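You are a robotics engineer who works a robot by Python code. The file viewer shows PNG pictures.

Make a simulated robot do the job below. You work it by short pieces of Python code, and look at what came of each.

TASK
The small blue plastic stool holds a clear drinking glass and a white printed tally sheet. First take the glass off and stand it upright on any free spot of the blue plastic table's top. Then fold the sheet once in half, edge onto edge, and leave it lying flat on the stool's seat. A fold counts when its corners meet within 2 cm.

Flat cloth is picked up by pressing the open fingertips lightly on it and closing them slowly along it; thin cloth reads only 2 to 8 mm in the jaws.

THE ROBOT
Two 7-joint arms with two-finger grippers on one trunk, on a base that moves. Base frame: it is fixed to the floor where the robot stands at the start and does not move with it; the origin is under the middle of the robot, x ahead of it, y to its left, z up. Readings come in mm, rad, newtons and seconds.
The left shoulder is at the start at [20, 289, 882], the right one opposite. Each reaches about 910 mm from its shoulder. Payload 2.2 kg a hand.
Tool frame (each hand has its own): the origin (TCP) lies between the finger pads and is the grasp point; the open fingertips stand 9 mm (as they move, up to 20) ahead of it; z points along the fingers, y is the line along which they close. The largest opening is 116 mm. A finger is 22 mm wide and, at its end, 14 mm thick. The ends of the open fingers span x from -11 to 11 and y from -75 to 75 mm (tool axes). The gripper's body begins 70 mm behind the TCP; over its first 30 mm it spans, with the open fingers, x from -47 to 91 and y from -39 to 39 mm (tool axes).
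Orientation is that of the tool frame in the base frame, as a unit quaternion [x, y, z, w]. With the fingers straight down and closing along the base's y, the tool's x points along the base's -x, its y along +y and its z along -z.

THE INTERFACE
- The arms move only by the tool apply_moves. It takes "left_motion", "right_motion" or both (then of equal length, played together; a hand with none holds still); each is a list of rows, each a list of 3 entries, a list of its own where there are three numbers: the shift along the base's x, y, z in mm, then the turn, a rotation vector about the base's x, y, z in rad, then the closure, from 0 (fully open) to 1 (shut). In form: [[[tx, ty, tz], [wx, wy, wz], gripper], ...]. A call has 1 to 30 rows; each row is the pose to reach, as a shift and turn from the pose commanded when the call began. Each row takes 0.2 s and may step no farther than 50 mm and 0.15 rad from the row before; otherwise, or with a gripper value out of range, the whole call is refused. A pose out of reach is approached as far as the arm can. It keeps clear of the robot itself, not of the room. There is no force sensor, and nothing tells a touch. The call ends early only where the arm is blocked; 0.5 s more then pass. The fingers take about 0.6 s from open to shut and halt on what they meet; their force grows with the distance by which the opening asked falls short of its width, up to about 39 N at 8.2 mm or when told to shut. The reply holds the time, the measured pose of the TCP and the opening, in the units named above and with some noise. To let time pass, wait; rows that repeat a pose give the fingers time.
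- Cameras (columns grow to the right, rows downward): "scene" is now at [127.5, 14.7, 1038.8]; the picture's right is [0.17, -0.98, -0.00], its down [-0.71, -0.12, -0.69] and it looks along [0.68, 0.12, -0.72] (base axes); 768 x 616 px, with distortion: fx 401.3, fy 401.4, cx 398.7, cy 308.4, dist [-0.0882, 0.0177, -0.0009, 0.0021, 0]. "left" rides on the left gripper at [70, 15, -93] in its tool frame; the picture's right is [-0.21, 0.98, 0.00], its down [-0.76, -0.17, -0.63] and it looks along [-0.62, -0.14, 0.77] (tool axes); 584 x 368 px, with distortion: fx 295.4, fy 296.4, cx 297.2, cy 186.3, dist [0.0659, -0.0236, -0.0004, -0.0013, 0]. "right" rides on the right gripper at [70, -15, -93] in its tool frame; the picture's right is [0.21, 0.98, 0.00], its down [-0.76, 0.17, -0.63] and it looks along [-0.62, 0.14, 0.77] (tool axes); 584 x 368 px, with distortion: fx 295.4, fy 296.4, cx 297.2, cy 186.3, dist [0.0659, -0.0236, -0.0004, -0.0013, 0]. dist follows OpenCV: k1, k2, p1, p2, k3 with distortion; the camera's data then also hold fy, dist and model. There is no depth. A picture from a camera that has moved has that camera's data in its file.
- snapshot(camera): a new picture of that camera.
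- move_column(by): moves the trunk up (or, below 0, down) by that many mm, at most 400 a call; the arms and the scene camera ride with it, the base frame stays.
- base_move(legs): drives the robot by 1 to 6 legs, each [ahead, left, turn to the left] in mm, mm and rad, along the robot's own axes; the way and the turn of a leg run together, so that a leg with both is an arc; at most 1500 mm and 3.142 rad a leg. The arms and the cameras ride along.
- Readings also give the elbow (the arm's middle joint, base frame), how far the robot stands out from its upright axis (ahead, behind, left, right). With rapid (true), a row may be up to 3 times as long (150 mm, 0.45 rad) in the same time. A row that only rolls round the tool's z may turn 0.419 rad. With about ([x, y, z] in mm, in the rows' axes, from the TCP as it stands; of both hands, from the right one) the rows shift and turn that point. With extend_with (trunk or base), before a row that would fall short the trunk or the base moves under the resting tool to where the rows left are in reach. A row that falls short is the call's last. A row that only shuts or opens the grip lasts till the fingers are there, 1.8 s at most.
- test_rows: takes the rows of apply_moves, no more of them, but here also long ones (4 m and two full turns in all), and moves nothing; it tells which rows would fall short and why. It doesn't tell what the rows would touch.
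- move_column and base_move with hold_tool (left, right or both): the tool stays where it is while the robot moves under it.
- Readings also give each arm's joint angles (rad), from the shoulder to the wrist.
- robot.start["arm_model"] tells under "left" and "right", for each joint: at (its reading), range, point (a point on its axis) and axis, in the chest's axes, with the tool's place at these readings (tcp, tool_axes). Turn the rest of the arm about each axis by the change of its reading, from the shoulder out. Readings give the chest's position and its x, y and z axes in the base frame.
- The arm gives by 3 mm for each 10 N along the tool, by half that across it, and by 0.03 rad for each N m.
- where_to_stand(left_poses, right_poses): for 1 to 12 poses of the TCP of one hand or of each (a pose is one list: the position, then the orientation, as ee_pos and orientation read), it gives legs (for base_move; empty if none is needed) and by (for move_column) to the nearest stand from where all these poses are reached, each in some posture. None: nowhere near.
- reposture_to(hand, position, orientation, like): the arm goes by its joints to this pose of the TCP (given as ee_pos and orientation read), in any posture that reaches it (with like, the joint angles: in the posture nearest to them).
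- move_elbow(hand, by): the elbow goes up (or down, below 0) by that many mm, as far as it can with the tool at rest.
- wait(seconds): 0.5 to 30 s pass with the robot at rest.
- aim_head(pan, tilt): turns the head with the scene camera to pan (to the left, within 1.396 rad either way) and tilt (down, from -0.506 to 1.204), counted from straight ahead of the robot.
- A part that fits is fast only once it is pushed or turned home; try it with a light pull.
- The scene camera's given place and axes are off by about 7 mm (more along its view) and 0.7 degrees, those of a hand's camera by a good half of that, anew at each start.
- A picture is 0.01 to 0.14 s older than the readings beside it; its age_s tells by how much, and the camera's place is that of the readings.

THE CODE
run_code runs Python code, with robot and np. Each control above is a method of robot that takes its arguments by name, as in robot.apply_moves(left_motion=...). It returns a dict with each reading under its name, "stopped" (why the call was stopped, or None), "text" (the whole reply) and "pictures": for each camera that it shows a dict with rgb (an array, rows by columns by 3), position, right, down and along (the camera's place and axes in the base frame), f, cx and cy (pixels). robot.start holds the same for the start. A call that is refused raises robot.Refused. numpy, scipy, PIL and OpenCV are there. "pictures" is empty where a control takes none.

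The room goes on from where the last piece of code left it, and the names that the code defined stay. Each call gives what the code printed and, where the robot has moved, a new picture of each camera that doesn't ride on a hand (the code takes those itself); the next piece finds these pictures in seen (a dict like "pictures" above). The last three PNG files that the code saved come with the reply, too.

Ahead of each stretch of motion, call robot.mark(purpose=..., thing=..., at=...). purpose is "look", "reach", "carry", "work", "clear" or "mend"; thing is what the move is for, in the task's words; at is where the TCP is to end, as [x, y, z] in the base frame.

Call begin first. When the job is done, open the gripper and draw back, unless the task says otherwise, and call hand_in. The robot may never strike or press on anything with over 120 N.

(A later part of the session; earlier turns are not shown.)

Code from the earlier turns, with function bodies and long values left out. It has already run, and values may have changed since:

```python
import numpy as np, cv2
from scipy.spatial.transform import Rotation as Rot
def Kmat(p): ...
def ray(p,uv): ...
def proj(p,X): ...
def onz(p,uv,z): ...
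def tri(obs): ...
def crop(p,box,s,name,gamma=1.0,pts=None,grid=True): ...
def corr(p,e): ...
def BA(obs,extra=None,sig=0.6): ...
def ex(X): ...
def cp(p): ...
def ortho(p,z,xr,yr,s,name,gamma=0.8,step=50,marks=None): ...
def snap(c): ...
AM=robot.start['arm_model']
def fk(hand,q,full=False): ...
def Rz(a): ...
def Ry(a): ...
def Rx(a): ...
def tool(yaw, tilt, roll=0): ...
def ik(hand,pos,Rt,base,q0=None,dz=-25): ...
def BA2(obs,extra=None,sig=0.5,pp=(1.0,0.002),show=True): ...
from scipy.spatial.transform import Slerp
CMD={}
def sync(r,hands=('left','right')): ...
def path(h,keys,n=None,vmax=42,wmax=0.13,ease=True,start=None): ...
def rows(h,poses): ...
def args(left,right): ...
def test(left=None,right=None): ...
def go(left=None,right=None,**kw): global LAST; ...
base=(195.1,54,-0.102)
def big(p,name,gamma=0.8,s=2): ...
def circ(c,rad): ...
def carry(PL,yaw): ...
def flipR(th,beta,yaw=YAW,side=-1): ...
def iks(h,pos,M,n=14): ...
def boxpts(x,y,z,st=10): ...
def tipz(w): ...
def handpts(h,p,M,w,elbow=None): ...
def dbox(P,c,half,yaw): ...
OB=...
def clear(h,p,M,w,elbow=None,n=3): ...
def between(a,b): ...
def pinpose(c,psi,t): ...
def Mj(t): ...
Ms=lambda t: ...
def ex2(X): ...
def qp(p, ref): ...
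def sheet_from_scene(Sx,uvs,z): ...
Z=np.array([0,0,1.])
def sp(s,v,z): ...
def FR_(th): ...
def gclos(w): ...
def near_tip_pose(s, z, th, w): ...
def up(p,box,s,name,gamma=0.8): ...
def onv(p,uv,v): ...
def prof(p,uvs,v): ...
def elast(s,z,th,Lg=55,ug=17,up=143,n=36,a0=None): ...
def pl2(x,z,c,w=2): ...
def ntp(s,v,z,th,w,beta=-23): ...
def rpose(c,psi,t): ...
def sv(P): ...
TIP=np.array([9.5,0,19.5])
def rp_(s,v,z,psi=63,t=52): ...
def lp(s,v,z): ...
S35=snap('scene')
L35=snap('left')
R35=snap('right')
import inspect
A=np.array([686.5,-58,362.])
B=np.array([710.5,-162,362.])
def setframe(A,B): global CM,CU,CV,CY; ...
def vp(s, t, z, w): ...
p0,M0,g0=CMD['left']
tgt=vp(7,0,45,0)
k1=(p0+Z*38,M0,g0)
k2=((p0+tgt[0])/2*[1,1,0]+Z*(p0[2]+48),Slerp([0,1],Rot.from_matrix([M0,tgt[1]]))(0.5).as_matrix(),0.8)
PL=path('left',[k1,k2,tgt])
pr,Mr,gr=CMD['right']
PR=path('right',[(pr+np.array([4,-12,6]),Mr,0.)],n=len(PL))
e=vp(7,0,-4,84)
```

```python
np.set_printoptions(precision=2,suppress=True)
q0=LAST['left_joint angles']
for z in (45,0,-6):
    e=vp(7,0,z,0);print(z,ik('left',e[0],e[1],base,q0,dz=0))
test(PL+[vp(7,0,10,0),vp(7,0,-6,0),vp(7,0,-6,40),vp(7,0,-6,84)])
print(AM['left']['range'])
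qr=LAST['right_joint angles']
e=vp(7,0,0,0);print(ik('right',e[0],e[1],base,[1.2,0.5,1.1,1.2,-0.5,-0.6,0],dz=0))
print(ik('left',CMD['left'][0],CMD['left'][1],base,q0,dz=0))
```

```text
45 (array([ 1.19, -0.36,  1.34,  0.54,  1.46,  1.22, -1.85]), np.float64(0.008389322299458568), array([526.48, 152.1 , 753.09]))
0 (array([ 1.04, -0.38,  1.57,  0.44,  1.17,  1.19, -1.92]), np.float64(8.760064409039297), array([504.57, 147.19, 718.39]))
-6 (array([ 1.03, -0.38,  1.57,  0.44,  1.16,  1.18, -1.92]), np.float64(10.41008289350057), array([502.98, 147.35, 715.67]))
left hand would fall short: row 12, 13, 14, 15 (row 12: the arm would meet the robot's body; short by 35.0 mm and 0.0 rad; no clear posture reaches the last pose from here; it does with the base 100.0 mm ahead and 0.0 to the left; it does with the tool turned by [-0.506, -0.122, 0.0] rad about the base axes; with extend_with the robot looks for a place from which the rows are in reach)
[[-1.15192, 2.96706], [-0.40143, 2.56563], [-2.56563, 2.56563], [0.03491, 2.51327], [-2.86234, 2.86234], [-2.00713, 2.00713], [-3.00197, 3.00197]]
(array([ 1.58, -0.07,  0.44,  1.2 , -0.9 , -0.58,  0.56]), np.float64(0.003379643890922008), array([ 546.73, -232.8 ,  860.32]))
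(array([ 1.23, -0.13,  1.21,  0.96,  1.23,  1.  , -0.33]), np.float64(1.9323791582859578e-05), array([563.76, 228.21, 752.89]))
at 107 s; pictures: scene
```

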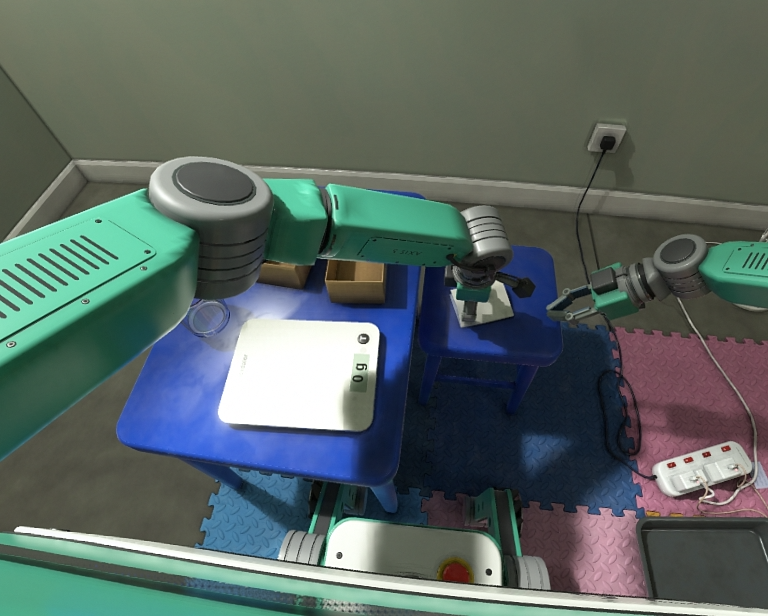

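```python
np.set_printoptions(precision=1,suppress=True)
p0,M0,g0=CMD['left']
PL=path('left',[(p0+Z*45,M0,g0),(np.array([690,-30,520.]),M0,0.35),(np.array([640,50,580.]),M0,0.1),(np.array([600,140,600.]),M0,0.)],n=13)
pr,Mr,gr=CMD['right']
tgt=vp(5,0,35,0)
sl=Slerp([0,1],Rot.from_matrix([Mr,tgt[1]]))
PR=path('right',[(pr+[4,8,8],sl(0.35).as_matrix(),1.),(np.array([703,-175,428.]),sl(0.7).as_matrix(),1.),tgt],n=13)
print(len(PL),len(PR))
N=max(len(PL),len(PR));PL=PL+[PL[-1]]*(N-len(PL));PR=[CMD['right']]*(N-len(PR))+PR
test(PL,PR)
ql=np.array(LAST['left_joint angles']);qr=np.array(LAST['right_joint angles'])
for a,b in zip(PL,PR):
    ql,_,el=ik('left',a[0],a[1],base,ql,dz=0);qr,_,er=ik('right',b[0],b[1],base,qr,dz=0)
    print(a[0],b[0],clear('left',a[0],a[1],114*(1-a[2]),el,1),clear('right',b[0],b[1],0,er,1),between((a[0],a[1],114*(1-a[2]),el),(b[0],b[1],0,er))[:1],el,qr)
print(OB.keys())
test(PL,PR)
test(PL+[PL[-1]]*3,PR+[vp(7,0,10,0),vp(7,0,-6,0),vp(7,0,-6,84)])
```

```text
13 13
every row is in reach
[724.4 -70.4 424. ] [ 692.3 -228.8  413.9] [(31, 'fing', 'seat')] [(26, 'fing', 'seat')] [(82, 'cam', 'body')] [570.3 234.4 764.8] [ 1.3  0.7  1.1  1.3 -0.5 -0.6 -1.6]
[724.4 -70.4 445.9] [ 692.9 -227.9  415.4] [(50, 'body', 'table')] [(27, 'fing', 'seat')] [(75, 'cam', 'body')] [576.7 240.7 778.2] [ 1.4  0.7  1.   1.4 -0.6 -0.5 -1.5]
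[720.9 -66.5 468.8] [ 693.7 -226.3  417.1] [(66, 'fing', 'table')] [(28, 'fing', 'seat')] [(76, 'cam', 'body')] [583.9 251.5 793. ] [ 1.4  0.7  0.9  1.4 -0.6 -0.4 -1.4]
[708.8 -52.9 492.5] [ 694.8 -223.8  419. ] [(56, 'fing', 'table')] [(30, 'fing', 'seat')] [(90, 'cam', 'body')] [592.7 273.3 810.2] [ 1.5  0.6  0.7  1.4 -0.6 -0.4 -1.2]
[693.4 -34.4 514.9] [ 696.1 -220.5  420.9] [(46, 'fing', 'table')] [(32, 'fing', 'seat')] [(105, 'cam', 'body')] [599.5 298.1 826.9] [ 1.6  0.5  0.6  1.5 -0.5 -0.3 -1. ]
[679.7 -15.7 535.4] [ 698.1 -212.9  423.3] [(49, 'fing', 'table')] [(34, 'fing', 'seat')] [(115, 'cam', 'body')] [603.4 321.  841.7] [ 1.7  0.4  0.5  1.5 -0.4 -0.2 -0.9]
[665.2   6.4 554.8] [ 700.5 -200.4  425.8] [(64, 'fing', 'table')] [(37, 'fing', 'seat')] [(127, 'cam', 'wrist')] [605.1 345.9 856. ] [ 1.7  0.3  0.4  1.5 -0.4 -0.2 -0.7]
[650.8  30.4 570.9] [ 702.4 -185.6  427.6] [(63, 'fing', 'box1')] [(39, 'fing', 'seat')] [(126, 'cam', 'wrist')] [604.4 371.5 868. ] [ 1.8  0.1  0.3  1.5 -0.3 -0.2 -0.6]
[637.7  54.5 581.6] [ 703.1 -170.7  427.9] [(62, 'fing', 'box1')] [(40, 'fing', 'seat')] [(128, 'cam', 'wrist')] [601.6 396.1 876.4] [ 1.8  0.   0.2  1.5 -0.2 -0.2 -0.4]
[625.9  78.4 589.3] [ 703.2 -154.7  426.3] [(67, 'fing', 'box1')] [(39, 'fing', 'seat')] [(133, 'cam', 'wrist')] [597.1 420.1 882.8] [ 1.8 -0.1  0.2  1.5 -0.1 -0.2 -0.3]
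[615.6 101.4 595.1] [ 703.3 -138.2  423.5] [(74, 'fing', 'box1')] [(37, 'fing', 'seat')] [(138, 'cam', 'wrist')] [591.  443.2 887.7] [ 1.8 -0.2  0.1  1.4 -0.1 -0.3 -0.2]
[606.9 122.3 598.6] [ 703.4 -122.4  420.2] [(79, 'fing', 'box1')] [(34, 'fing', 'seat')] [(145, 'cam', 'wrist')] [584.1 464.1 890.8] [ 1.8 -0.3  0.1  1.4 -0.  -0.4 -0.1]
[600. 140. 600.] [ 703.4 -108.9  417. ] [(83, 'fing', 'box1')] [(32, 'fing', 'seat')] [(149, 'cam', 'fore')] [577.1 481.7 892.4] [ 1.8 -0.3  0.1  1.3  0.  -0.4 -0. ]
dict_keys(['table', 'box1', 'box2', 'scale', 'glass', 'seat'])
every row is in reach
every row is in reach
at 107 s; pictures: scene
```

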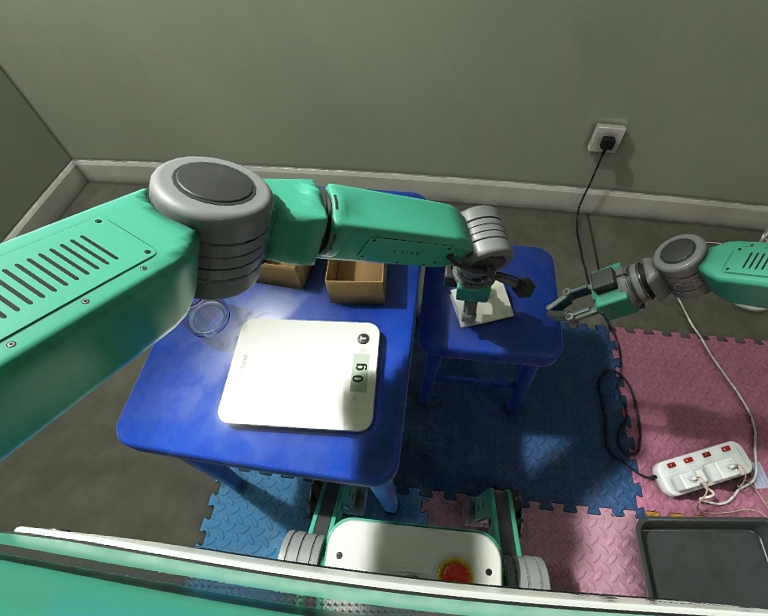

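```python
robot.mark(purpose='reach',thing='white printed tally sheet',at=[float(x) for x in vp(7,0,0,0)[0]])
r=go(PL,PR)
S36=snap('scene');R36=snap('right')
crop(S36,(400,230,600,400),5,'s36.png',1.0)
big(R36,'r36.png',1.0)
```

```text
t 110.5 stopped None trunk [-25.0, 465.0]
left [600.3, 138.4, 600.1] err [ 0.3 -1.6  0.1] rot err deg [ 0.1  0.1 -0.2] open 112.7 q [1.663, 0.576, 1.243, 2.217, 1.223, 1.269, 0.091] elbow [577.0, 477.4, 887.4]
right [702.4, -108.9, 414.3] err [-1.  -0.  -2.7] rot err deg [0.3 0.  0.1] open 0.0 q [1.775, -0.321, 0.084, 1.332, -0.028, -0.426, 0.028] elbow [536.4, -153.1, 907.5]
["left joints allow a turn about the tool's z of: [3.316, -3.316]", "right joints allow a turn about the tool's z of: [3.142, -3.665]"]
at 111 s; pictures: scene, s36.png, r36.png
```

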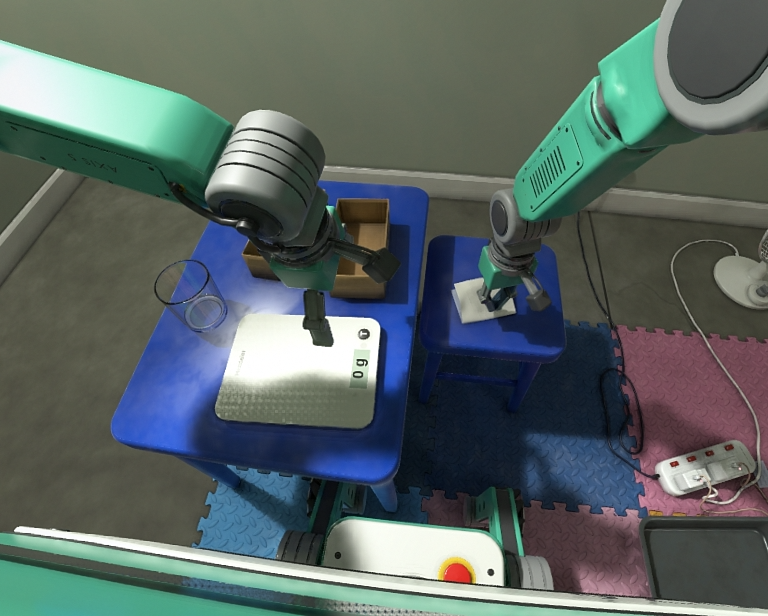

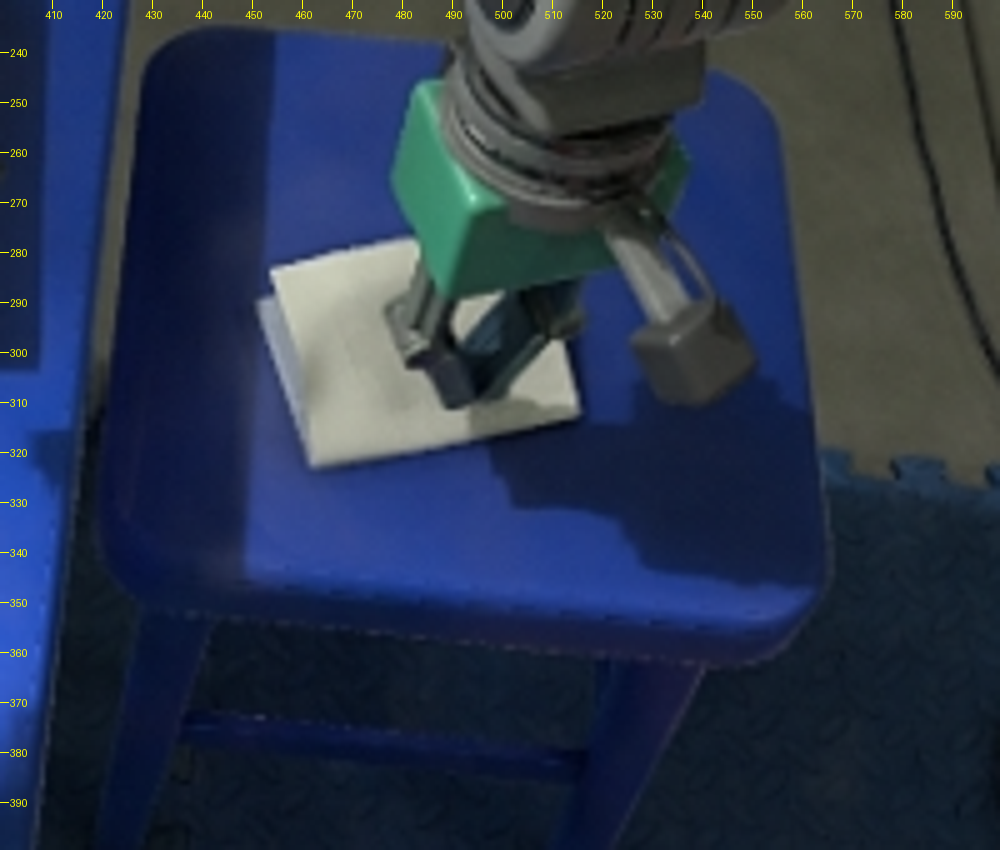

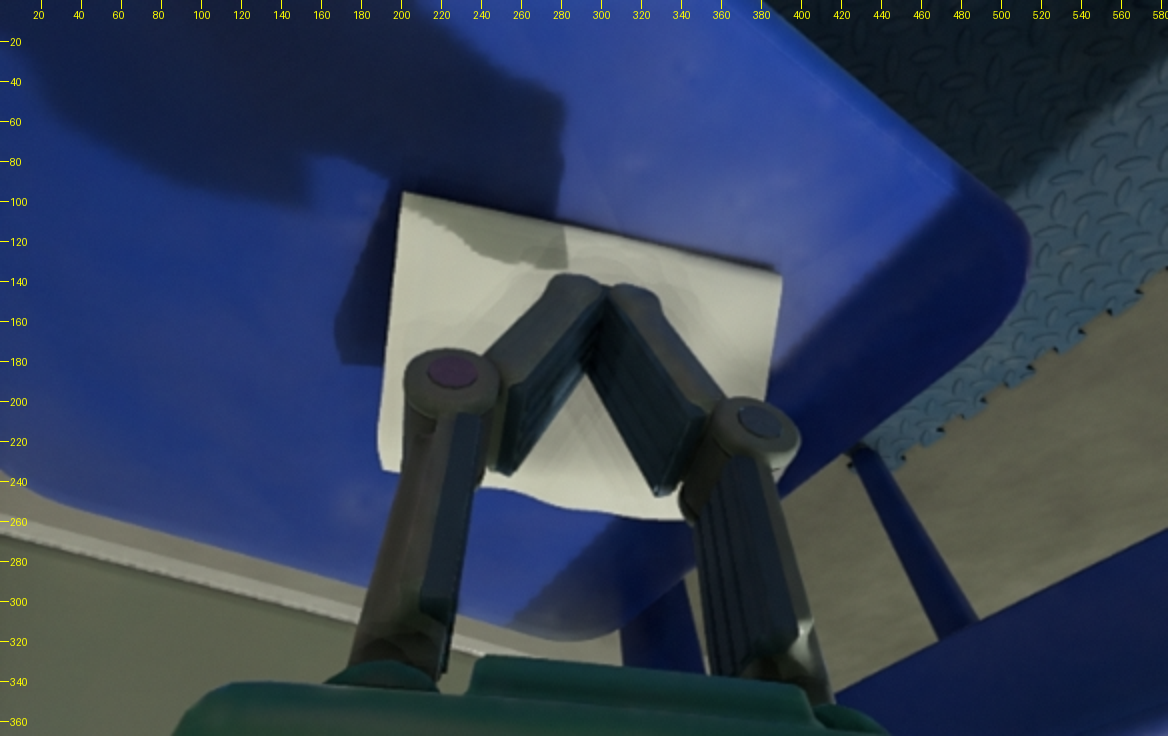

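```python
crop(R36,(180,80,400,270),5,'r36c.png',0.8)
crop(S36,(440,265,530,335),11,'s36c.png',0.9)
for uv in [(201,95),(390,137)]:
    print(uv,[onz(cp(R36),uv,z) for z in (362,365,368)])
print('crease R',tri([(cp(R36),(201,95)),(cp(S36),(515.5,312.5))]))
print('crease L',tri([(cp(R36),(390,137)),(cp(S36),(461.5,323))]))
for uv in [(461.5,323),(515.5,312.5),(451,290),(453.5,283.5)]:
    print(uv,[onz(cp(S36),uv,z) for z in (362,366,390,400)])
print([onz(cp(R36),(191,234),z) for z in (380,390,400)])
```

```text
(201, 95) [array([ 711.5, -159.2,  362. ]), array([ 710. , -158.8,  365. ]), array([ 708.5, -158.5,  368. ])]
(390, 137) [array([689.6, -55.6, 362. ]), array([688.5, -57.3, 365. ]), array([687.5, -59.1, 368. ])]
crease R (array([ 705.2, -158.2,  372.9]), [array([-0.3, -1.7]), array([-0.2, -0.4])])
crease L (array([688. , -57.7, 365.1]), [array([ 0.2, -1. ]), array([-0.1, -0.3])])
(461.5, 323) [array([689.1, -58.3, 362. ]), array([686.8, -57.6, 366. ]), array([672.7, -53.5, 390. ]), array([666.8, -51.8, 400. ])]
(515.5, 312.5) [array([ 711.2, -162.2,  362. ]), array([ 708.7, -160.8,  366. ]), array([ 693.8, -152.8,  390. ]), array([ 687.5, -149.4,  400. ])]
(451, 290) [array([763.7, -44.2, 362. ]), array([760.9, -43.6, 366. ]), array([744., -40., 390.]), array([736.9, -38.5, 400. ])]
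(453.5, 283.5) [array([779.3, -50.2, 362. ]), array([776.4, -49.6, 366. ]), array([758.9, -45.7, 390. ]), array([751.6, -44.2, 400. ])]
[array([ 796.9, -140. ,  380. ]), array([ 784.7, -140.2,  390. ]), array([ 772.5, -140.3,  400. ])]
at 111 s; pictures: r36c.png, s36c.png
```

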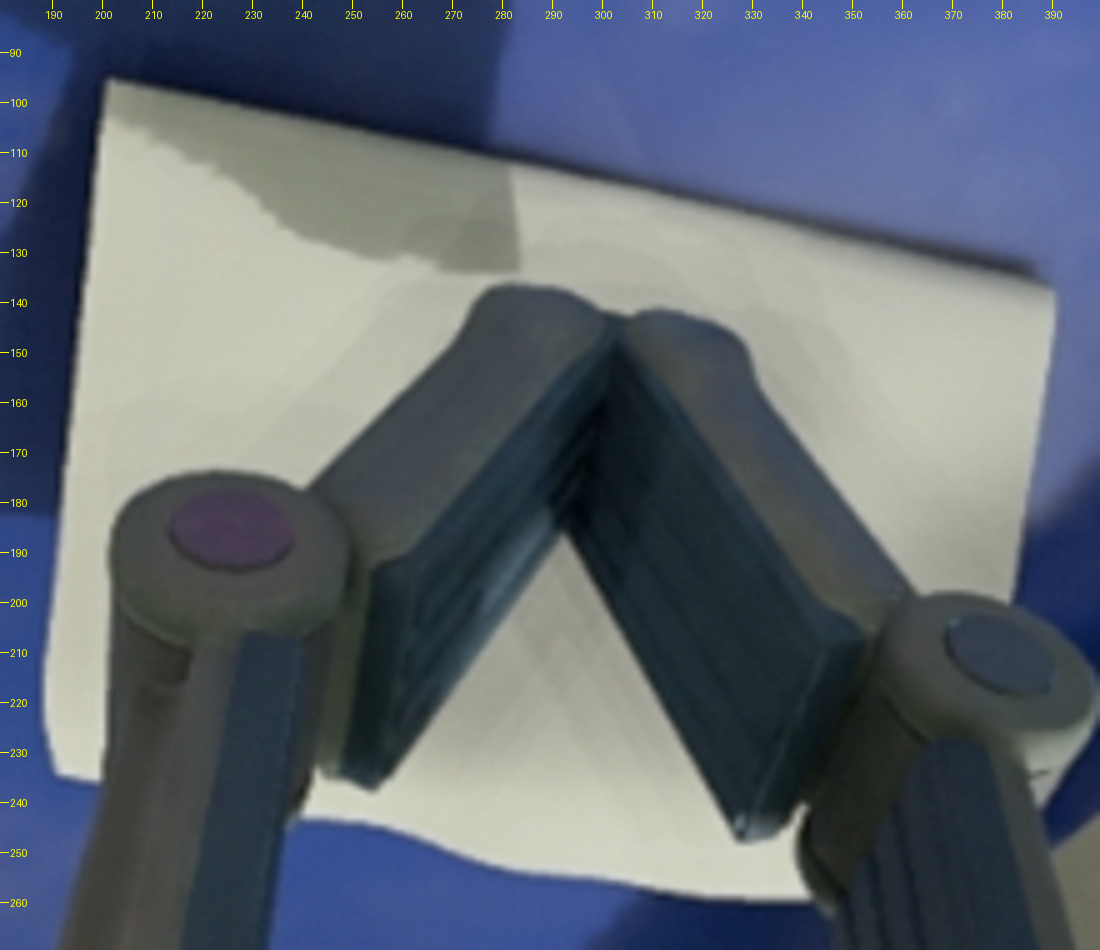

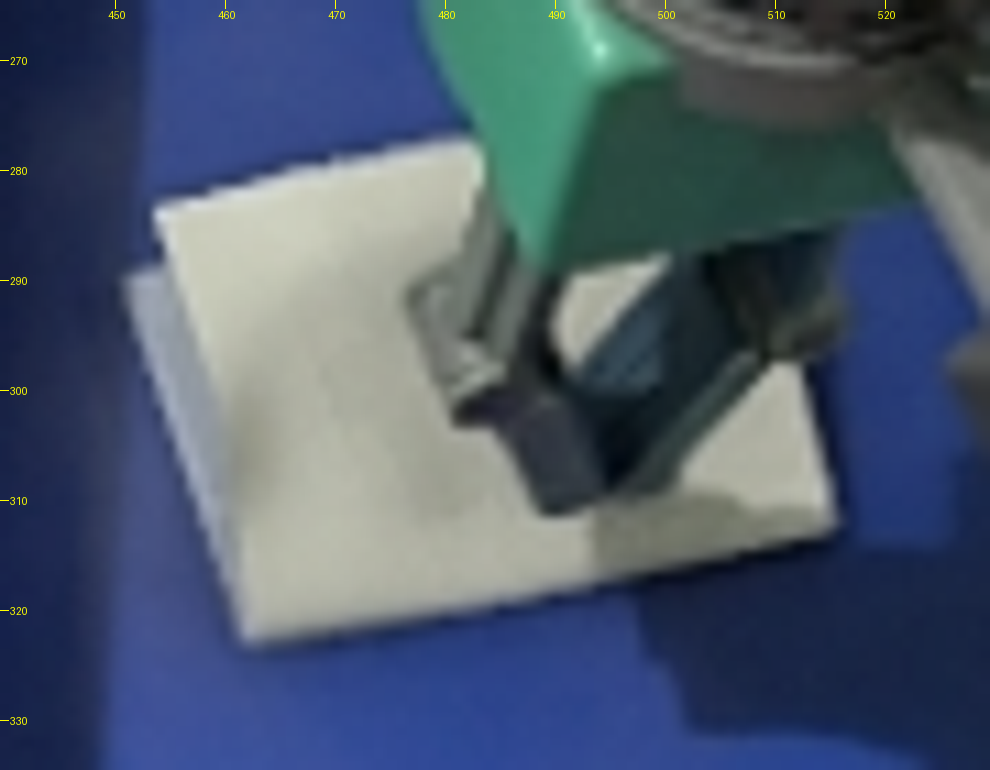

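```python
setframe(np.array([688,-57.5,362.]),np.array([707,-158.7,362.]))
robot.mark(purpose='work',thing='white printed tally sheet',at=[float(x) for x in vp(7,0,0,0)[0]])
r=go(None,[vp(7,0,22,0),vp(7,0,11,0),vp(7,0,4,0),vp(7,0,0,0),vp(7,0,-2,0)])
S37=snap('scene');R37=snap('right')
crop(S37,(440,265,530,335),11,'s37c.png',0.9)
big(R37,'r37.png',1.0)
```

```text
yaw 10.633328054684068 mid [ 697.5 -108.1  362. ] len 102.96815041555324
t 111.9 stopped None trunk [-11.0, 479.0]
left [600.2, 138.6, 600.2] err [ 0.2 -1.4  0.2] rot err deg [ 0.1  0.1 -0.2] open 112.7 q [1.667, 0.576, 1.243, 2.218, 1.227, 1.269, 0.091] elbow [580.5, 479.5, 887.1]
right [704.6, -107.8, 379.2] err [ 0.2 -1.  -0.8] rot err deg [ 0.2  0.  -0.2] open 0.0 q [1.677, -0.318, 0.068, 1.241, -0.073, -0.428, 0.105] elbow [537.0, -156.0, 874.5]
["right joints allow a turn about the tool's z of: [3.142, -3.665]"]
at 112 s; pictures: scene, s37c.png, r37.png
```

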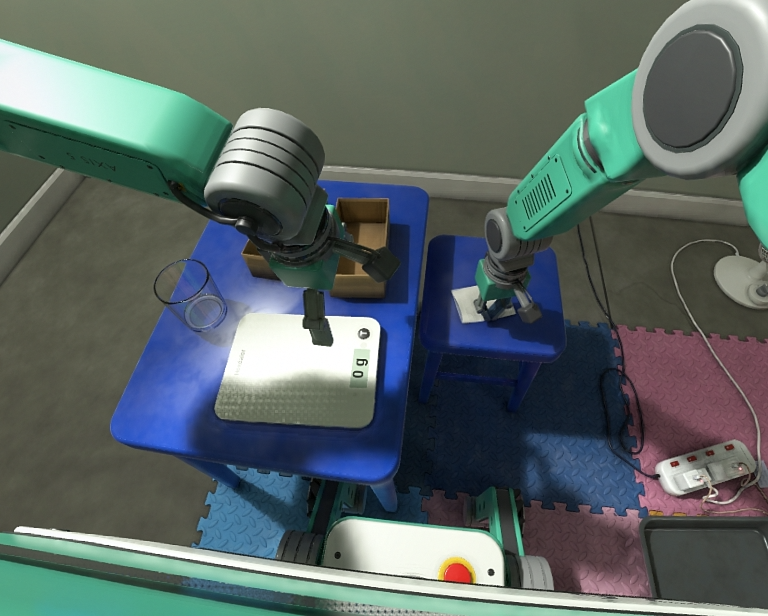

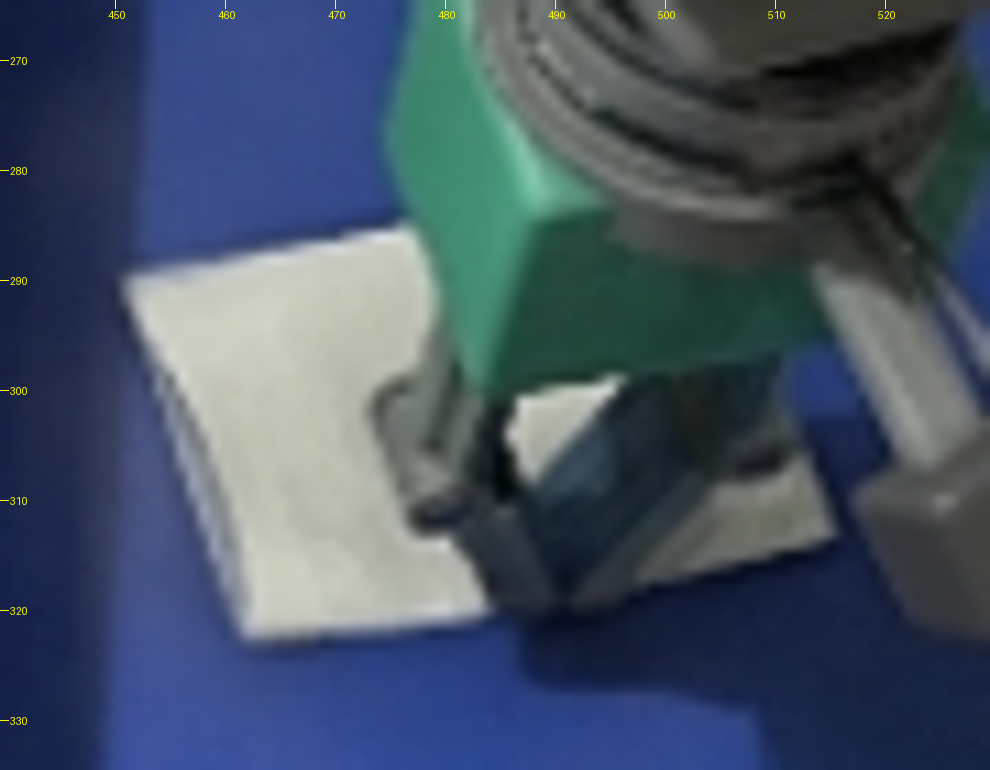

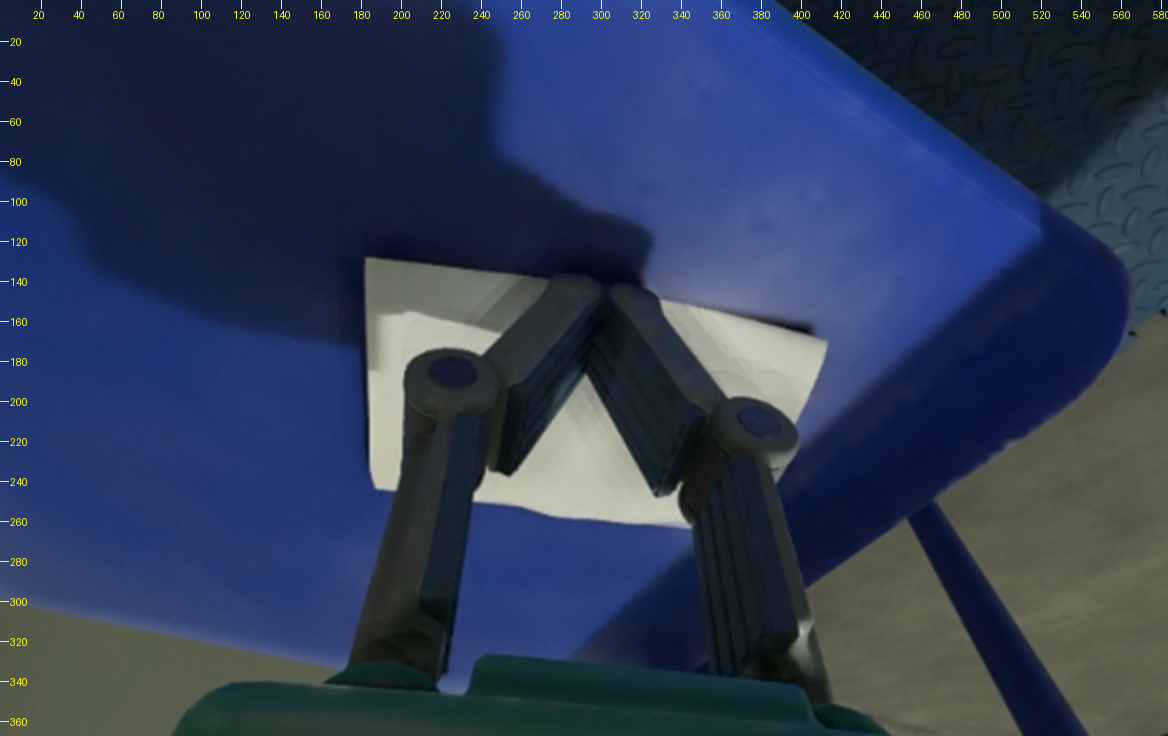

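```python
r=go(None,[vp(7,0,-5,0),vp(7,0,-7,0),vp(7,0,-7,0),vp(7,0,-7,0)])
S38=snap('scene');R38=snap('right')
crop(S38,(440,265,530,335),11,'s38c.png',0.9)
big(R38,'r38.png',1.0)
```

```text
t 112.8 stopped None trunk [-11.0, 479.0]
left [599.8, 138.6, 600.3] err [-0.2 -1.4  0.3] rot err deg [ 0.1  0.1 -0.2] open 112.7 q [1.665, 0.576, 1.243, 2.217, 1.227, 1.269, 0.089] elbow [577.7, 479.0, 887.7]
right [705.0, -107.6, 379.1] err [ 0.6 -0.8  4.1] rot err deg [ 0.1 -0.1 -0.2] open 0.0 q [1.674, -0.318, 0.066, 1.234, -0.073, -0.431, 0.105] elbow [539.2, -154.4, 869.1]
["right joints allow a turn about the tool's z of: [3.142, -3.665]"]
at 113 s; pictures: scene, s38c.png, r38.png
```

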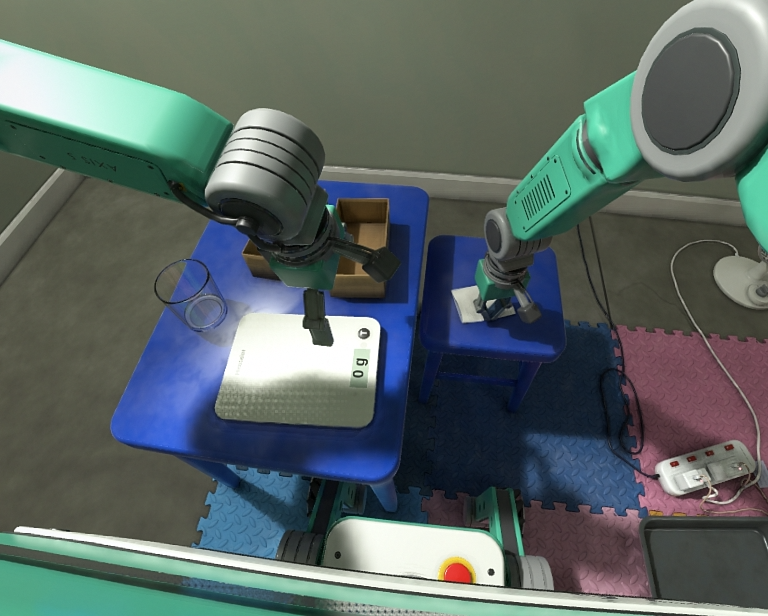

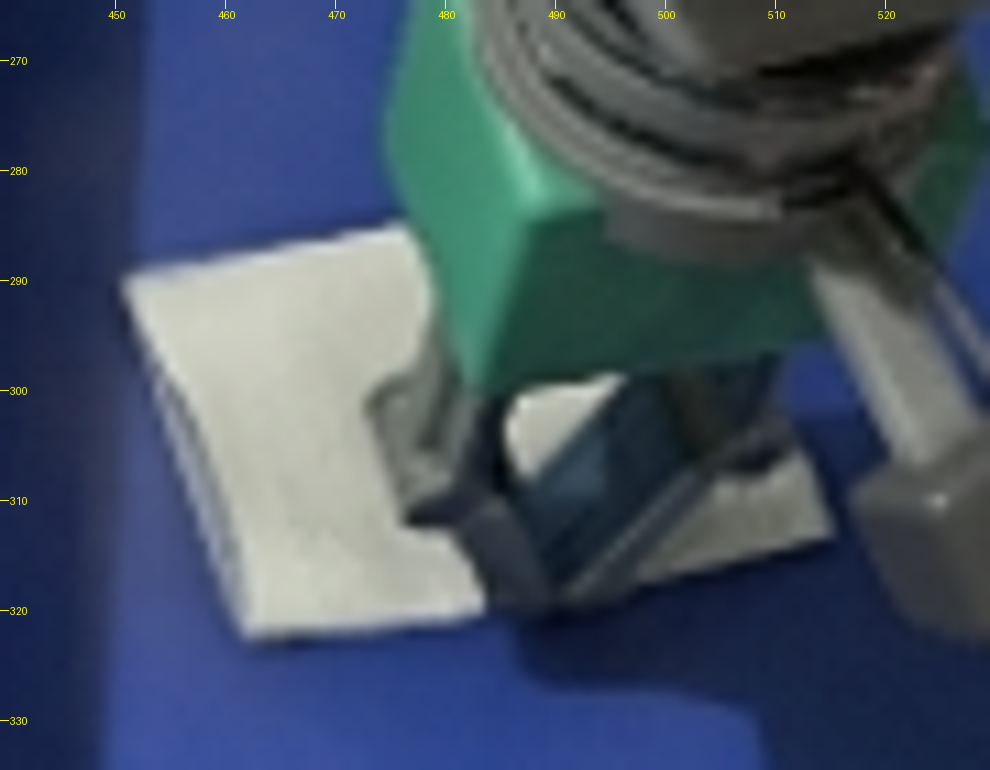

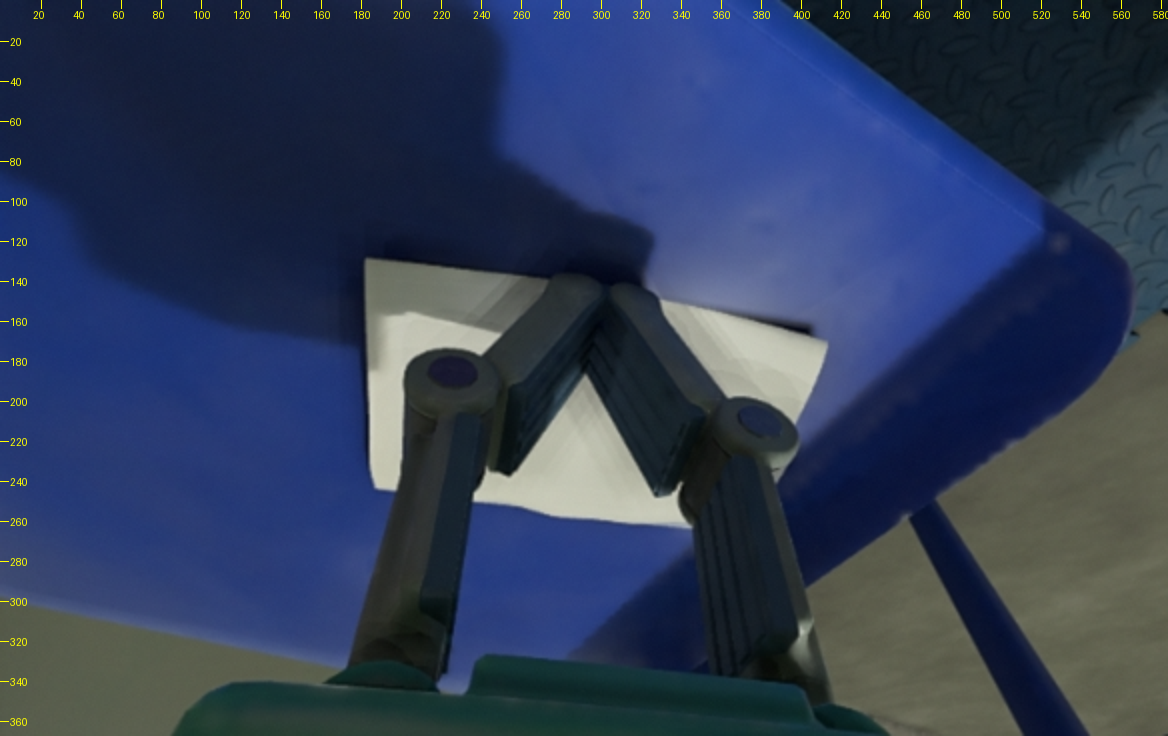

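```python
def dab(w0,w1,z=-6,s=7,t=0,hold=3):
    rows=[vp(s,t,3,w0),vp(s,t,11,w1),vp(s,t,12,w1),vp(s,t,9,w1),vp(s,t,1,w1),vp(s,t,z,w1)]+[vp(s,t,z,w1)]*hold
    return go(None,rows)
r=dab(0,28)
S39=snap('scene');R39=snap('right')
crop(S39,(440,265,530,335),11,'s39c.png',0.9)
big(R39,'r39.png',1.0)
```

```text
t 114.9 stopped None trunk [-11.0, 479.0]
left [599.8, 138.7, 600.2] err [-0.2 -1.3  0.2] rot err deg [ 0.1  0.1 -0.2] open 112.7 q [1.665, 0.576, 1.243, 2.215, 1.227, 1.269, 0.089] elbow [577.7, 479.0, 887.7]
right [704.7, -107.3, 381.2] err [ 0.3 -0.5  5.5] rot err deg [ 0.  -0.3 -0.2] open 27.0 q [1.676, -0.321, 0.065, 1.236, -0.072, -0.428, 0.108] elbow [537.0, -154.8, 869.8]
["right joints allow a turn about the tool's z of: [3.142, -3.665]"]
at 115 s; pictures: scene, s39c.png, r39.png
```

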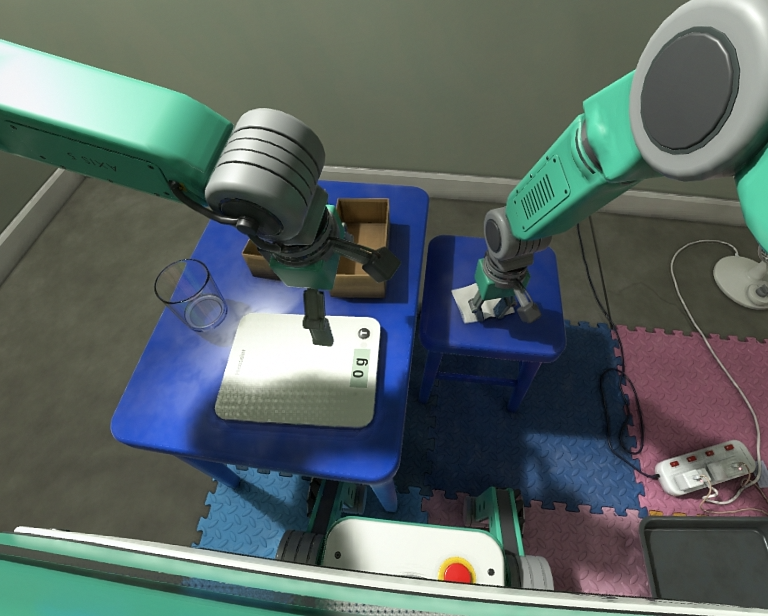

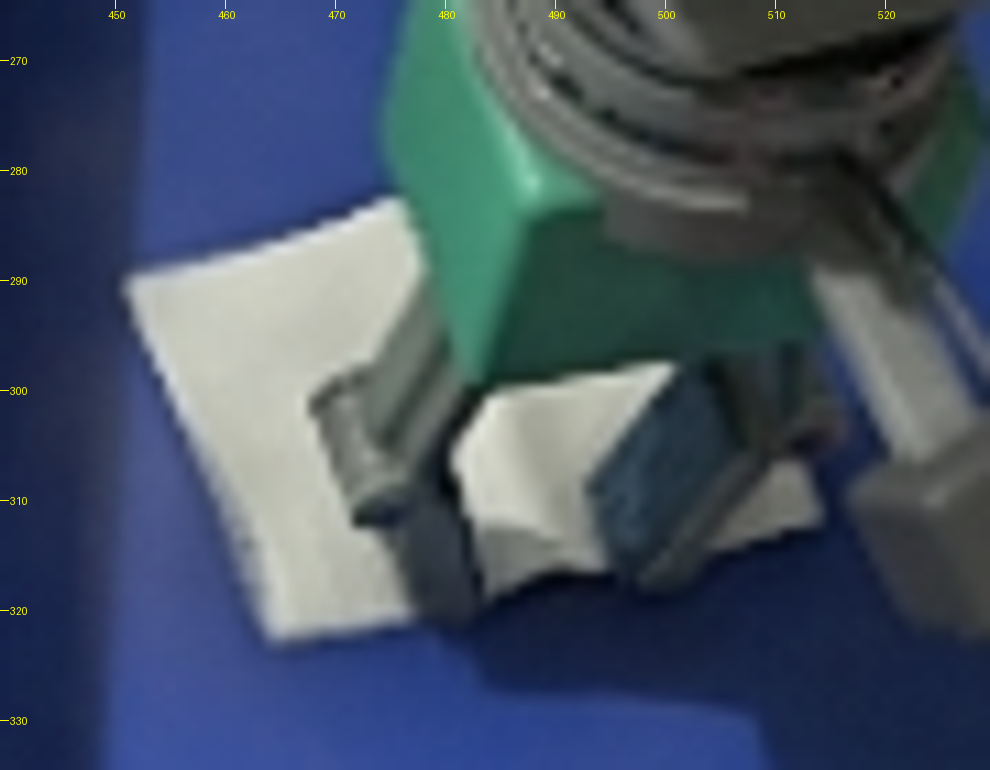

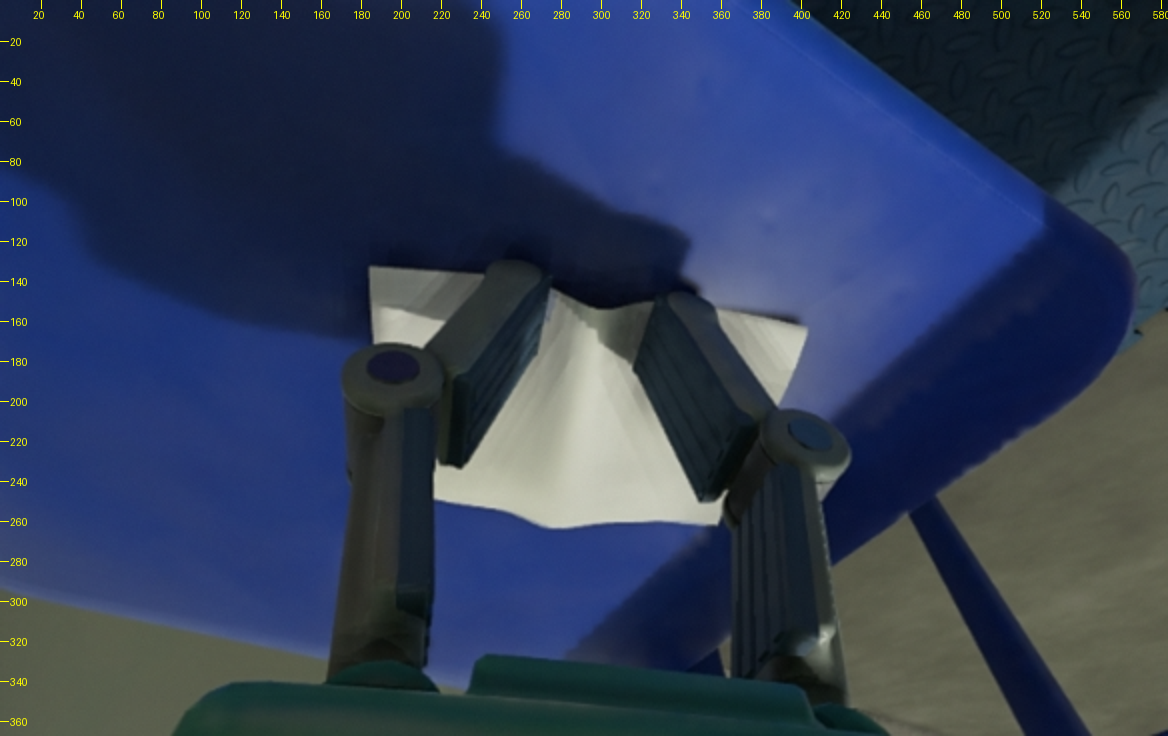

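```python
r=go(None,[vp(7,0,-3,34),vp(7,0,-3,42),vp(7,0,-3,50),vp(7,0,-3,56),vp(7,0,-3,56),vp(7,0,-3,56)])
S40=snap('scene');R40=snap('right')
crop(S40,(440,265,530,335),11,'s40c.png',0.9)
big(R40,'r40.png',1.0)
```

```text
t 116.2 stopped None trunk [-11.0, 479.0]
left [600.1, 138.6, 600.3] err [ 0.1 -1.4  0.3] rot err deg [ 0.1  0.1 -0.2] open 112.7 q [1.665, 0.576, 1.243, 2.217, 1.227, 1.269, 0.089] elbow [578.6, 479.8, 887.7]
right [704.4, -106.3, 379.0] err [0.  0.5 1.8] rot err deg [-0.2 -0.2 -0.2] open 56.5 q [1.676, -0.326, 0.059, 1.236, -0.072, -0.428, 0.112] elbow [536.9, -153.5, 872.4]
["right joints allow a turn about the tool's z of: [3.142, -3.665]"]
at 116 s; pictures: scene, s40c.png, r40.png
```

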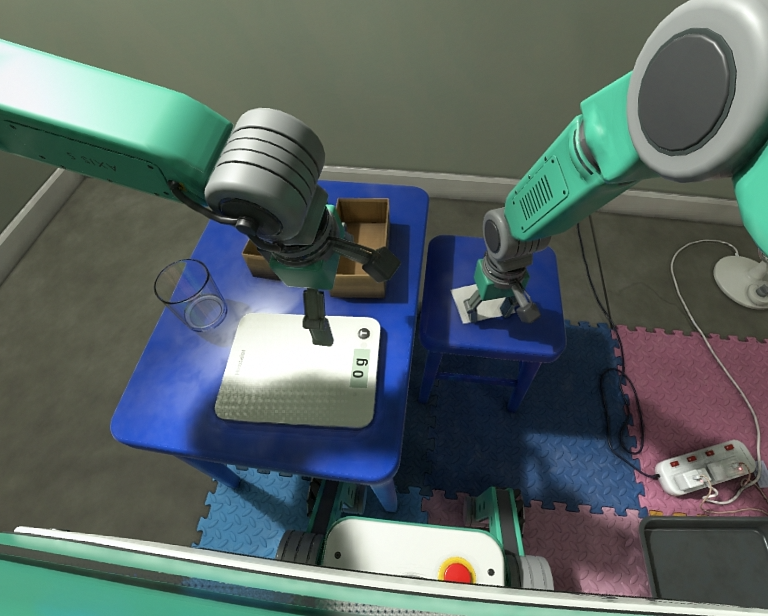

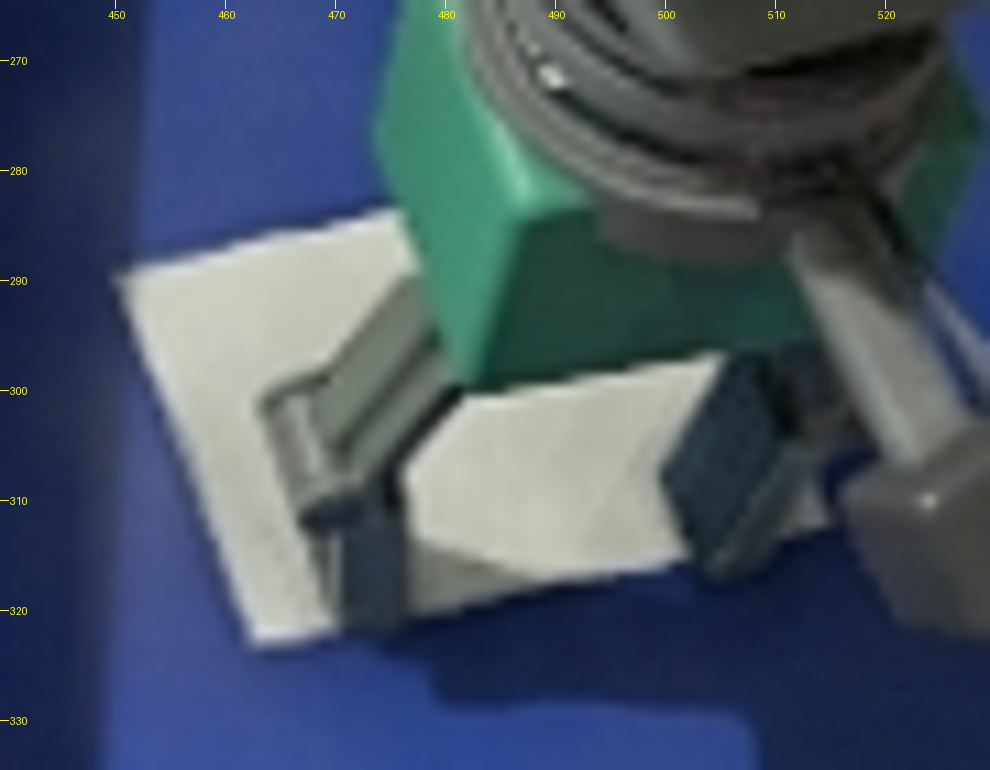

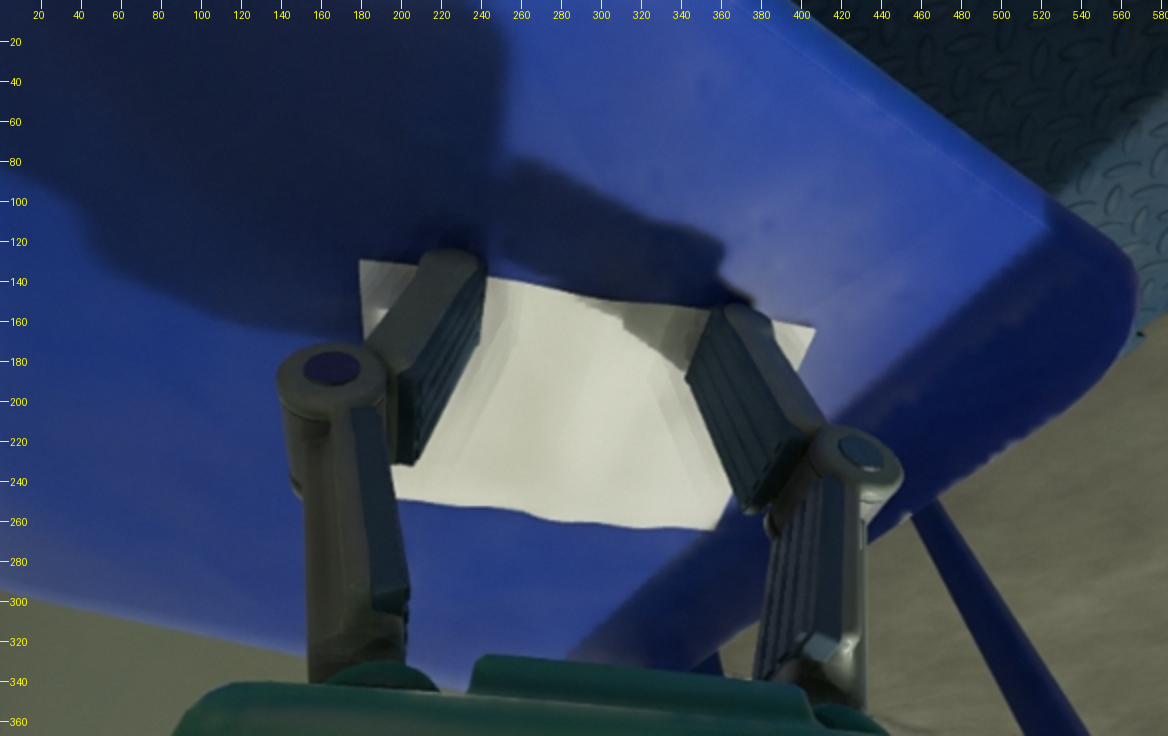

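```python
r=go(None,[vp(7,-0.5,-4.5,63),vp(7,-1,-5,70),vp(7,-1.5,-5,77),vp(7,-2,-5,83),vp(7,-2,-5.5,87),vp(7,-2,-6,87),vp(7,-2,-6,87),vp(7,-2,-6,87)])
S41=snap('scene');R41=snap('right')
crop(S41,(440,265,530,335),11,'s41c.png',0.9)
big(R41,'r41.png',1.0)
```

```text
t 127.5 stopped None trunk [-11.0, 479.0]
left [599.9, 138.7, 600.4] err [-0.1 -1.3  0.4] rot err deg [ 0.1  0.1 -0.2] open 112.7 q [1.665, 0.576, 1.243, 2.215, 1.227, 1.269, 0.089] elbow [575.7, 478.5, 887.3]
right [706.1, -109.2, 376.2] err [ 1.4 -0.4  5.7] rot err deg [ 0.3 -0.5 -0.2] open 87.8 q [1.663, -0.314, 0.063, 1.227, -0.073, -0.419, 0.103] elbow [538.2, -157.2, 868.2]
["right joints allow a turn about the tool's z of: [3.142, -3.665]"]
at 128 s; pictures: scene, s41c.png, r41.png
```

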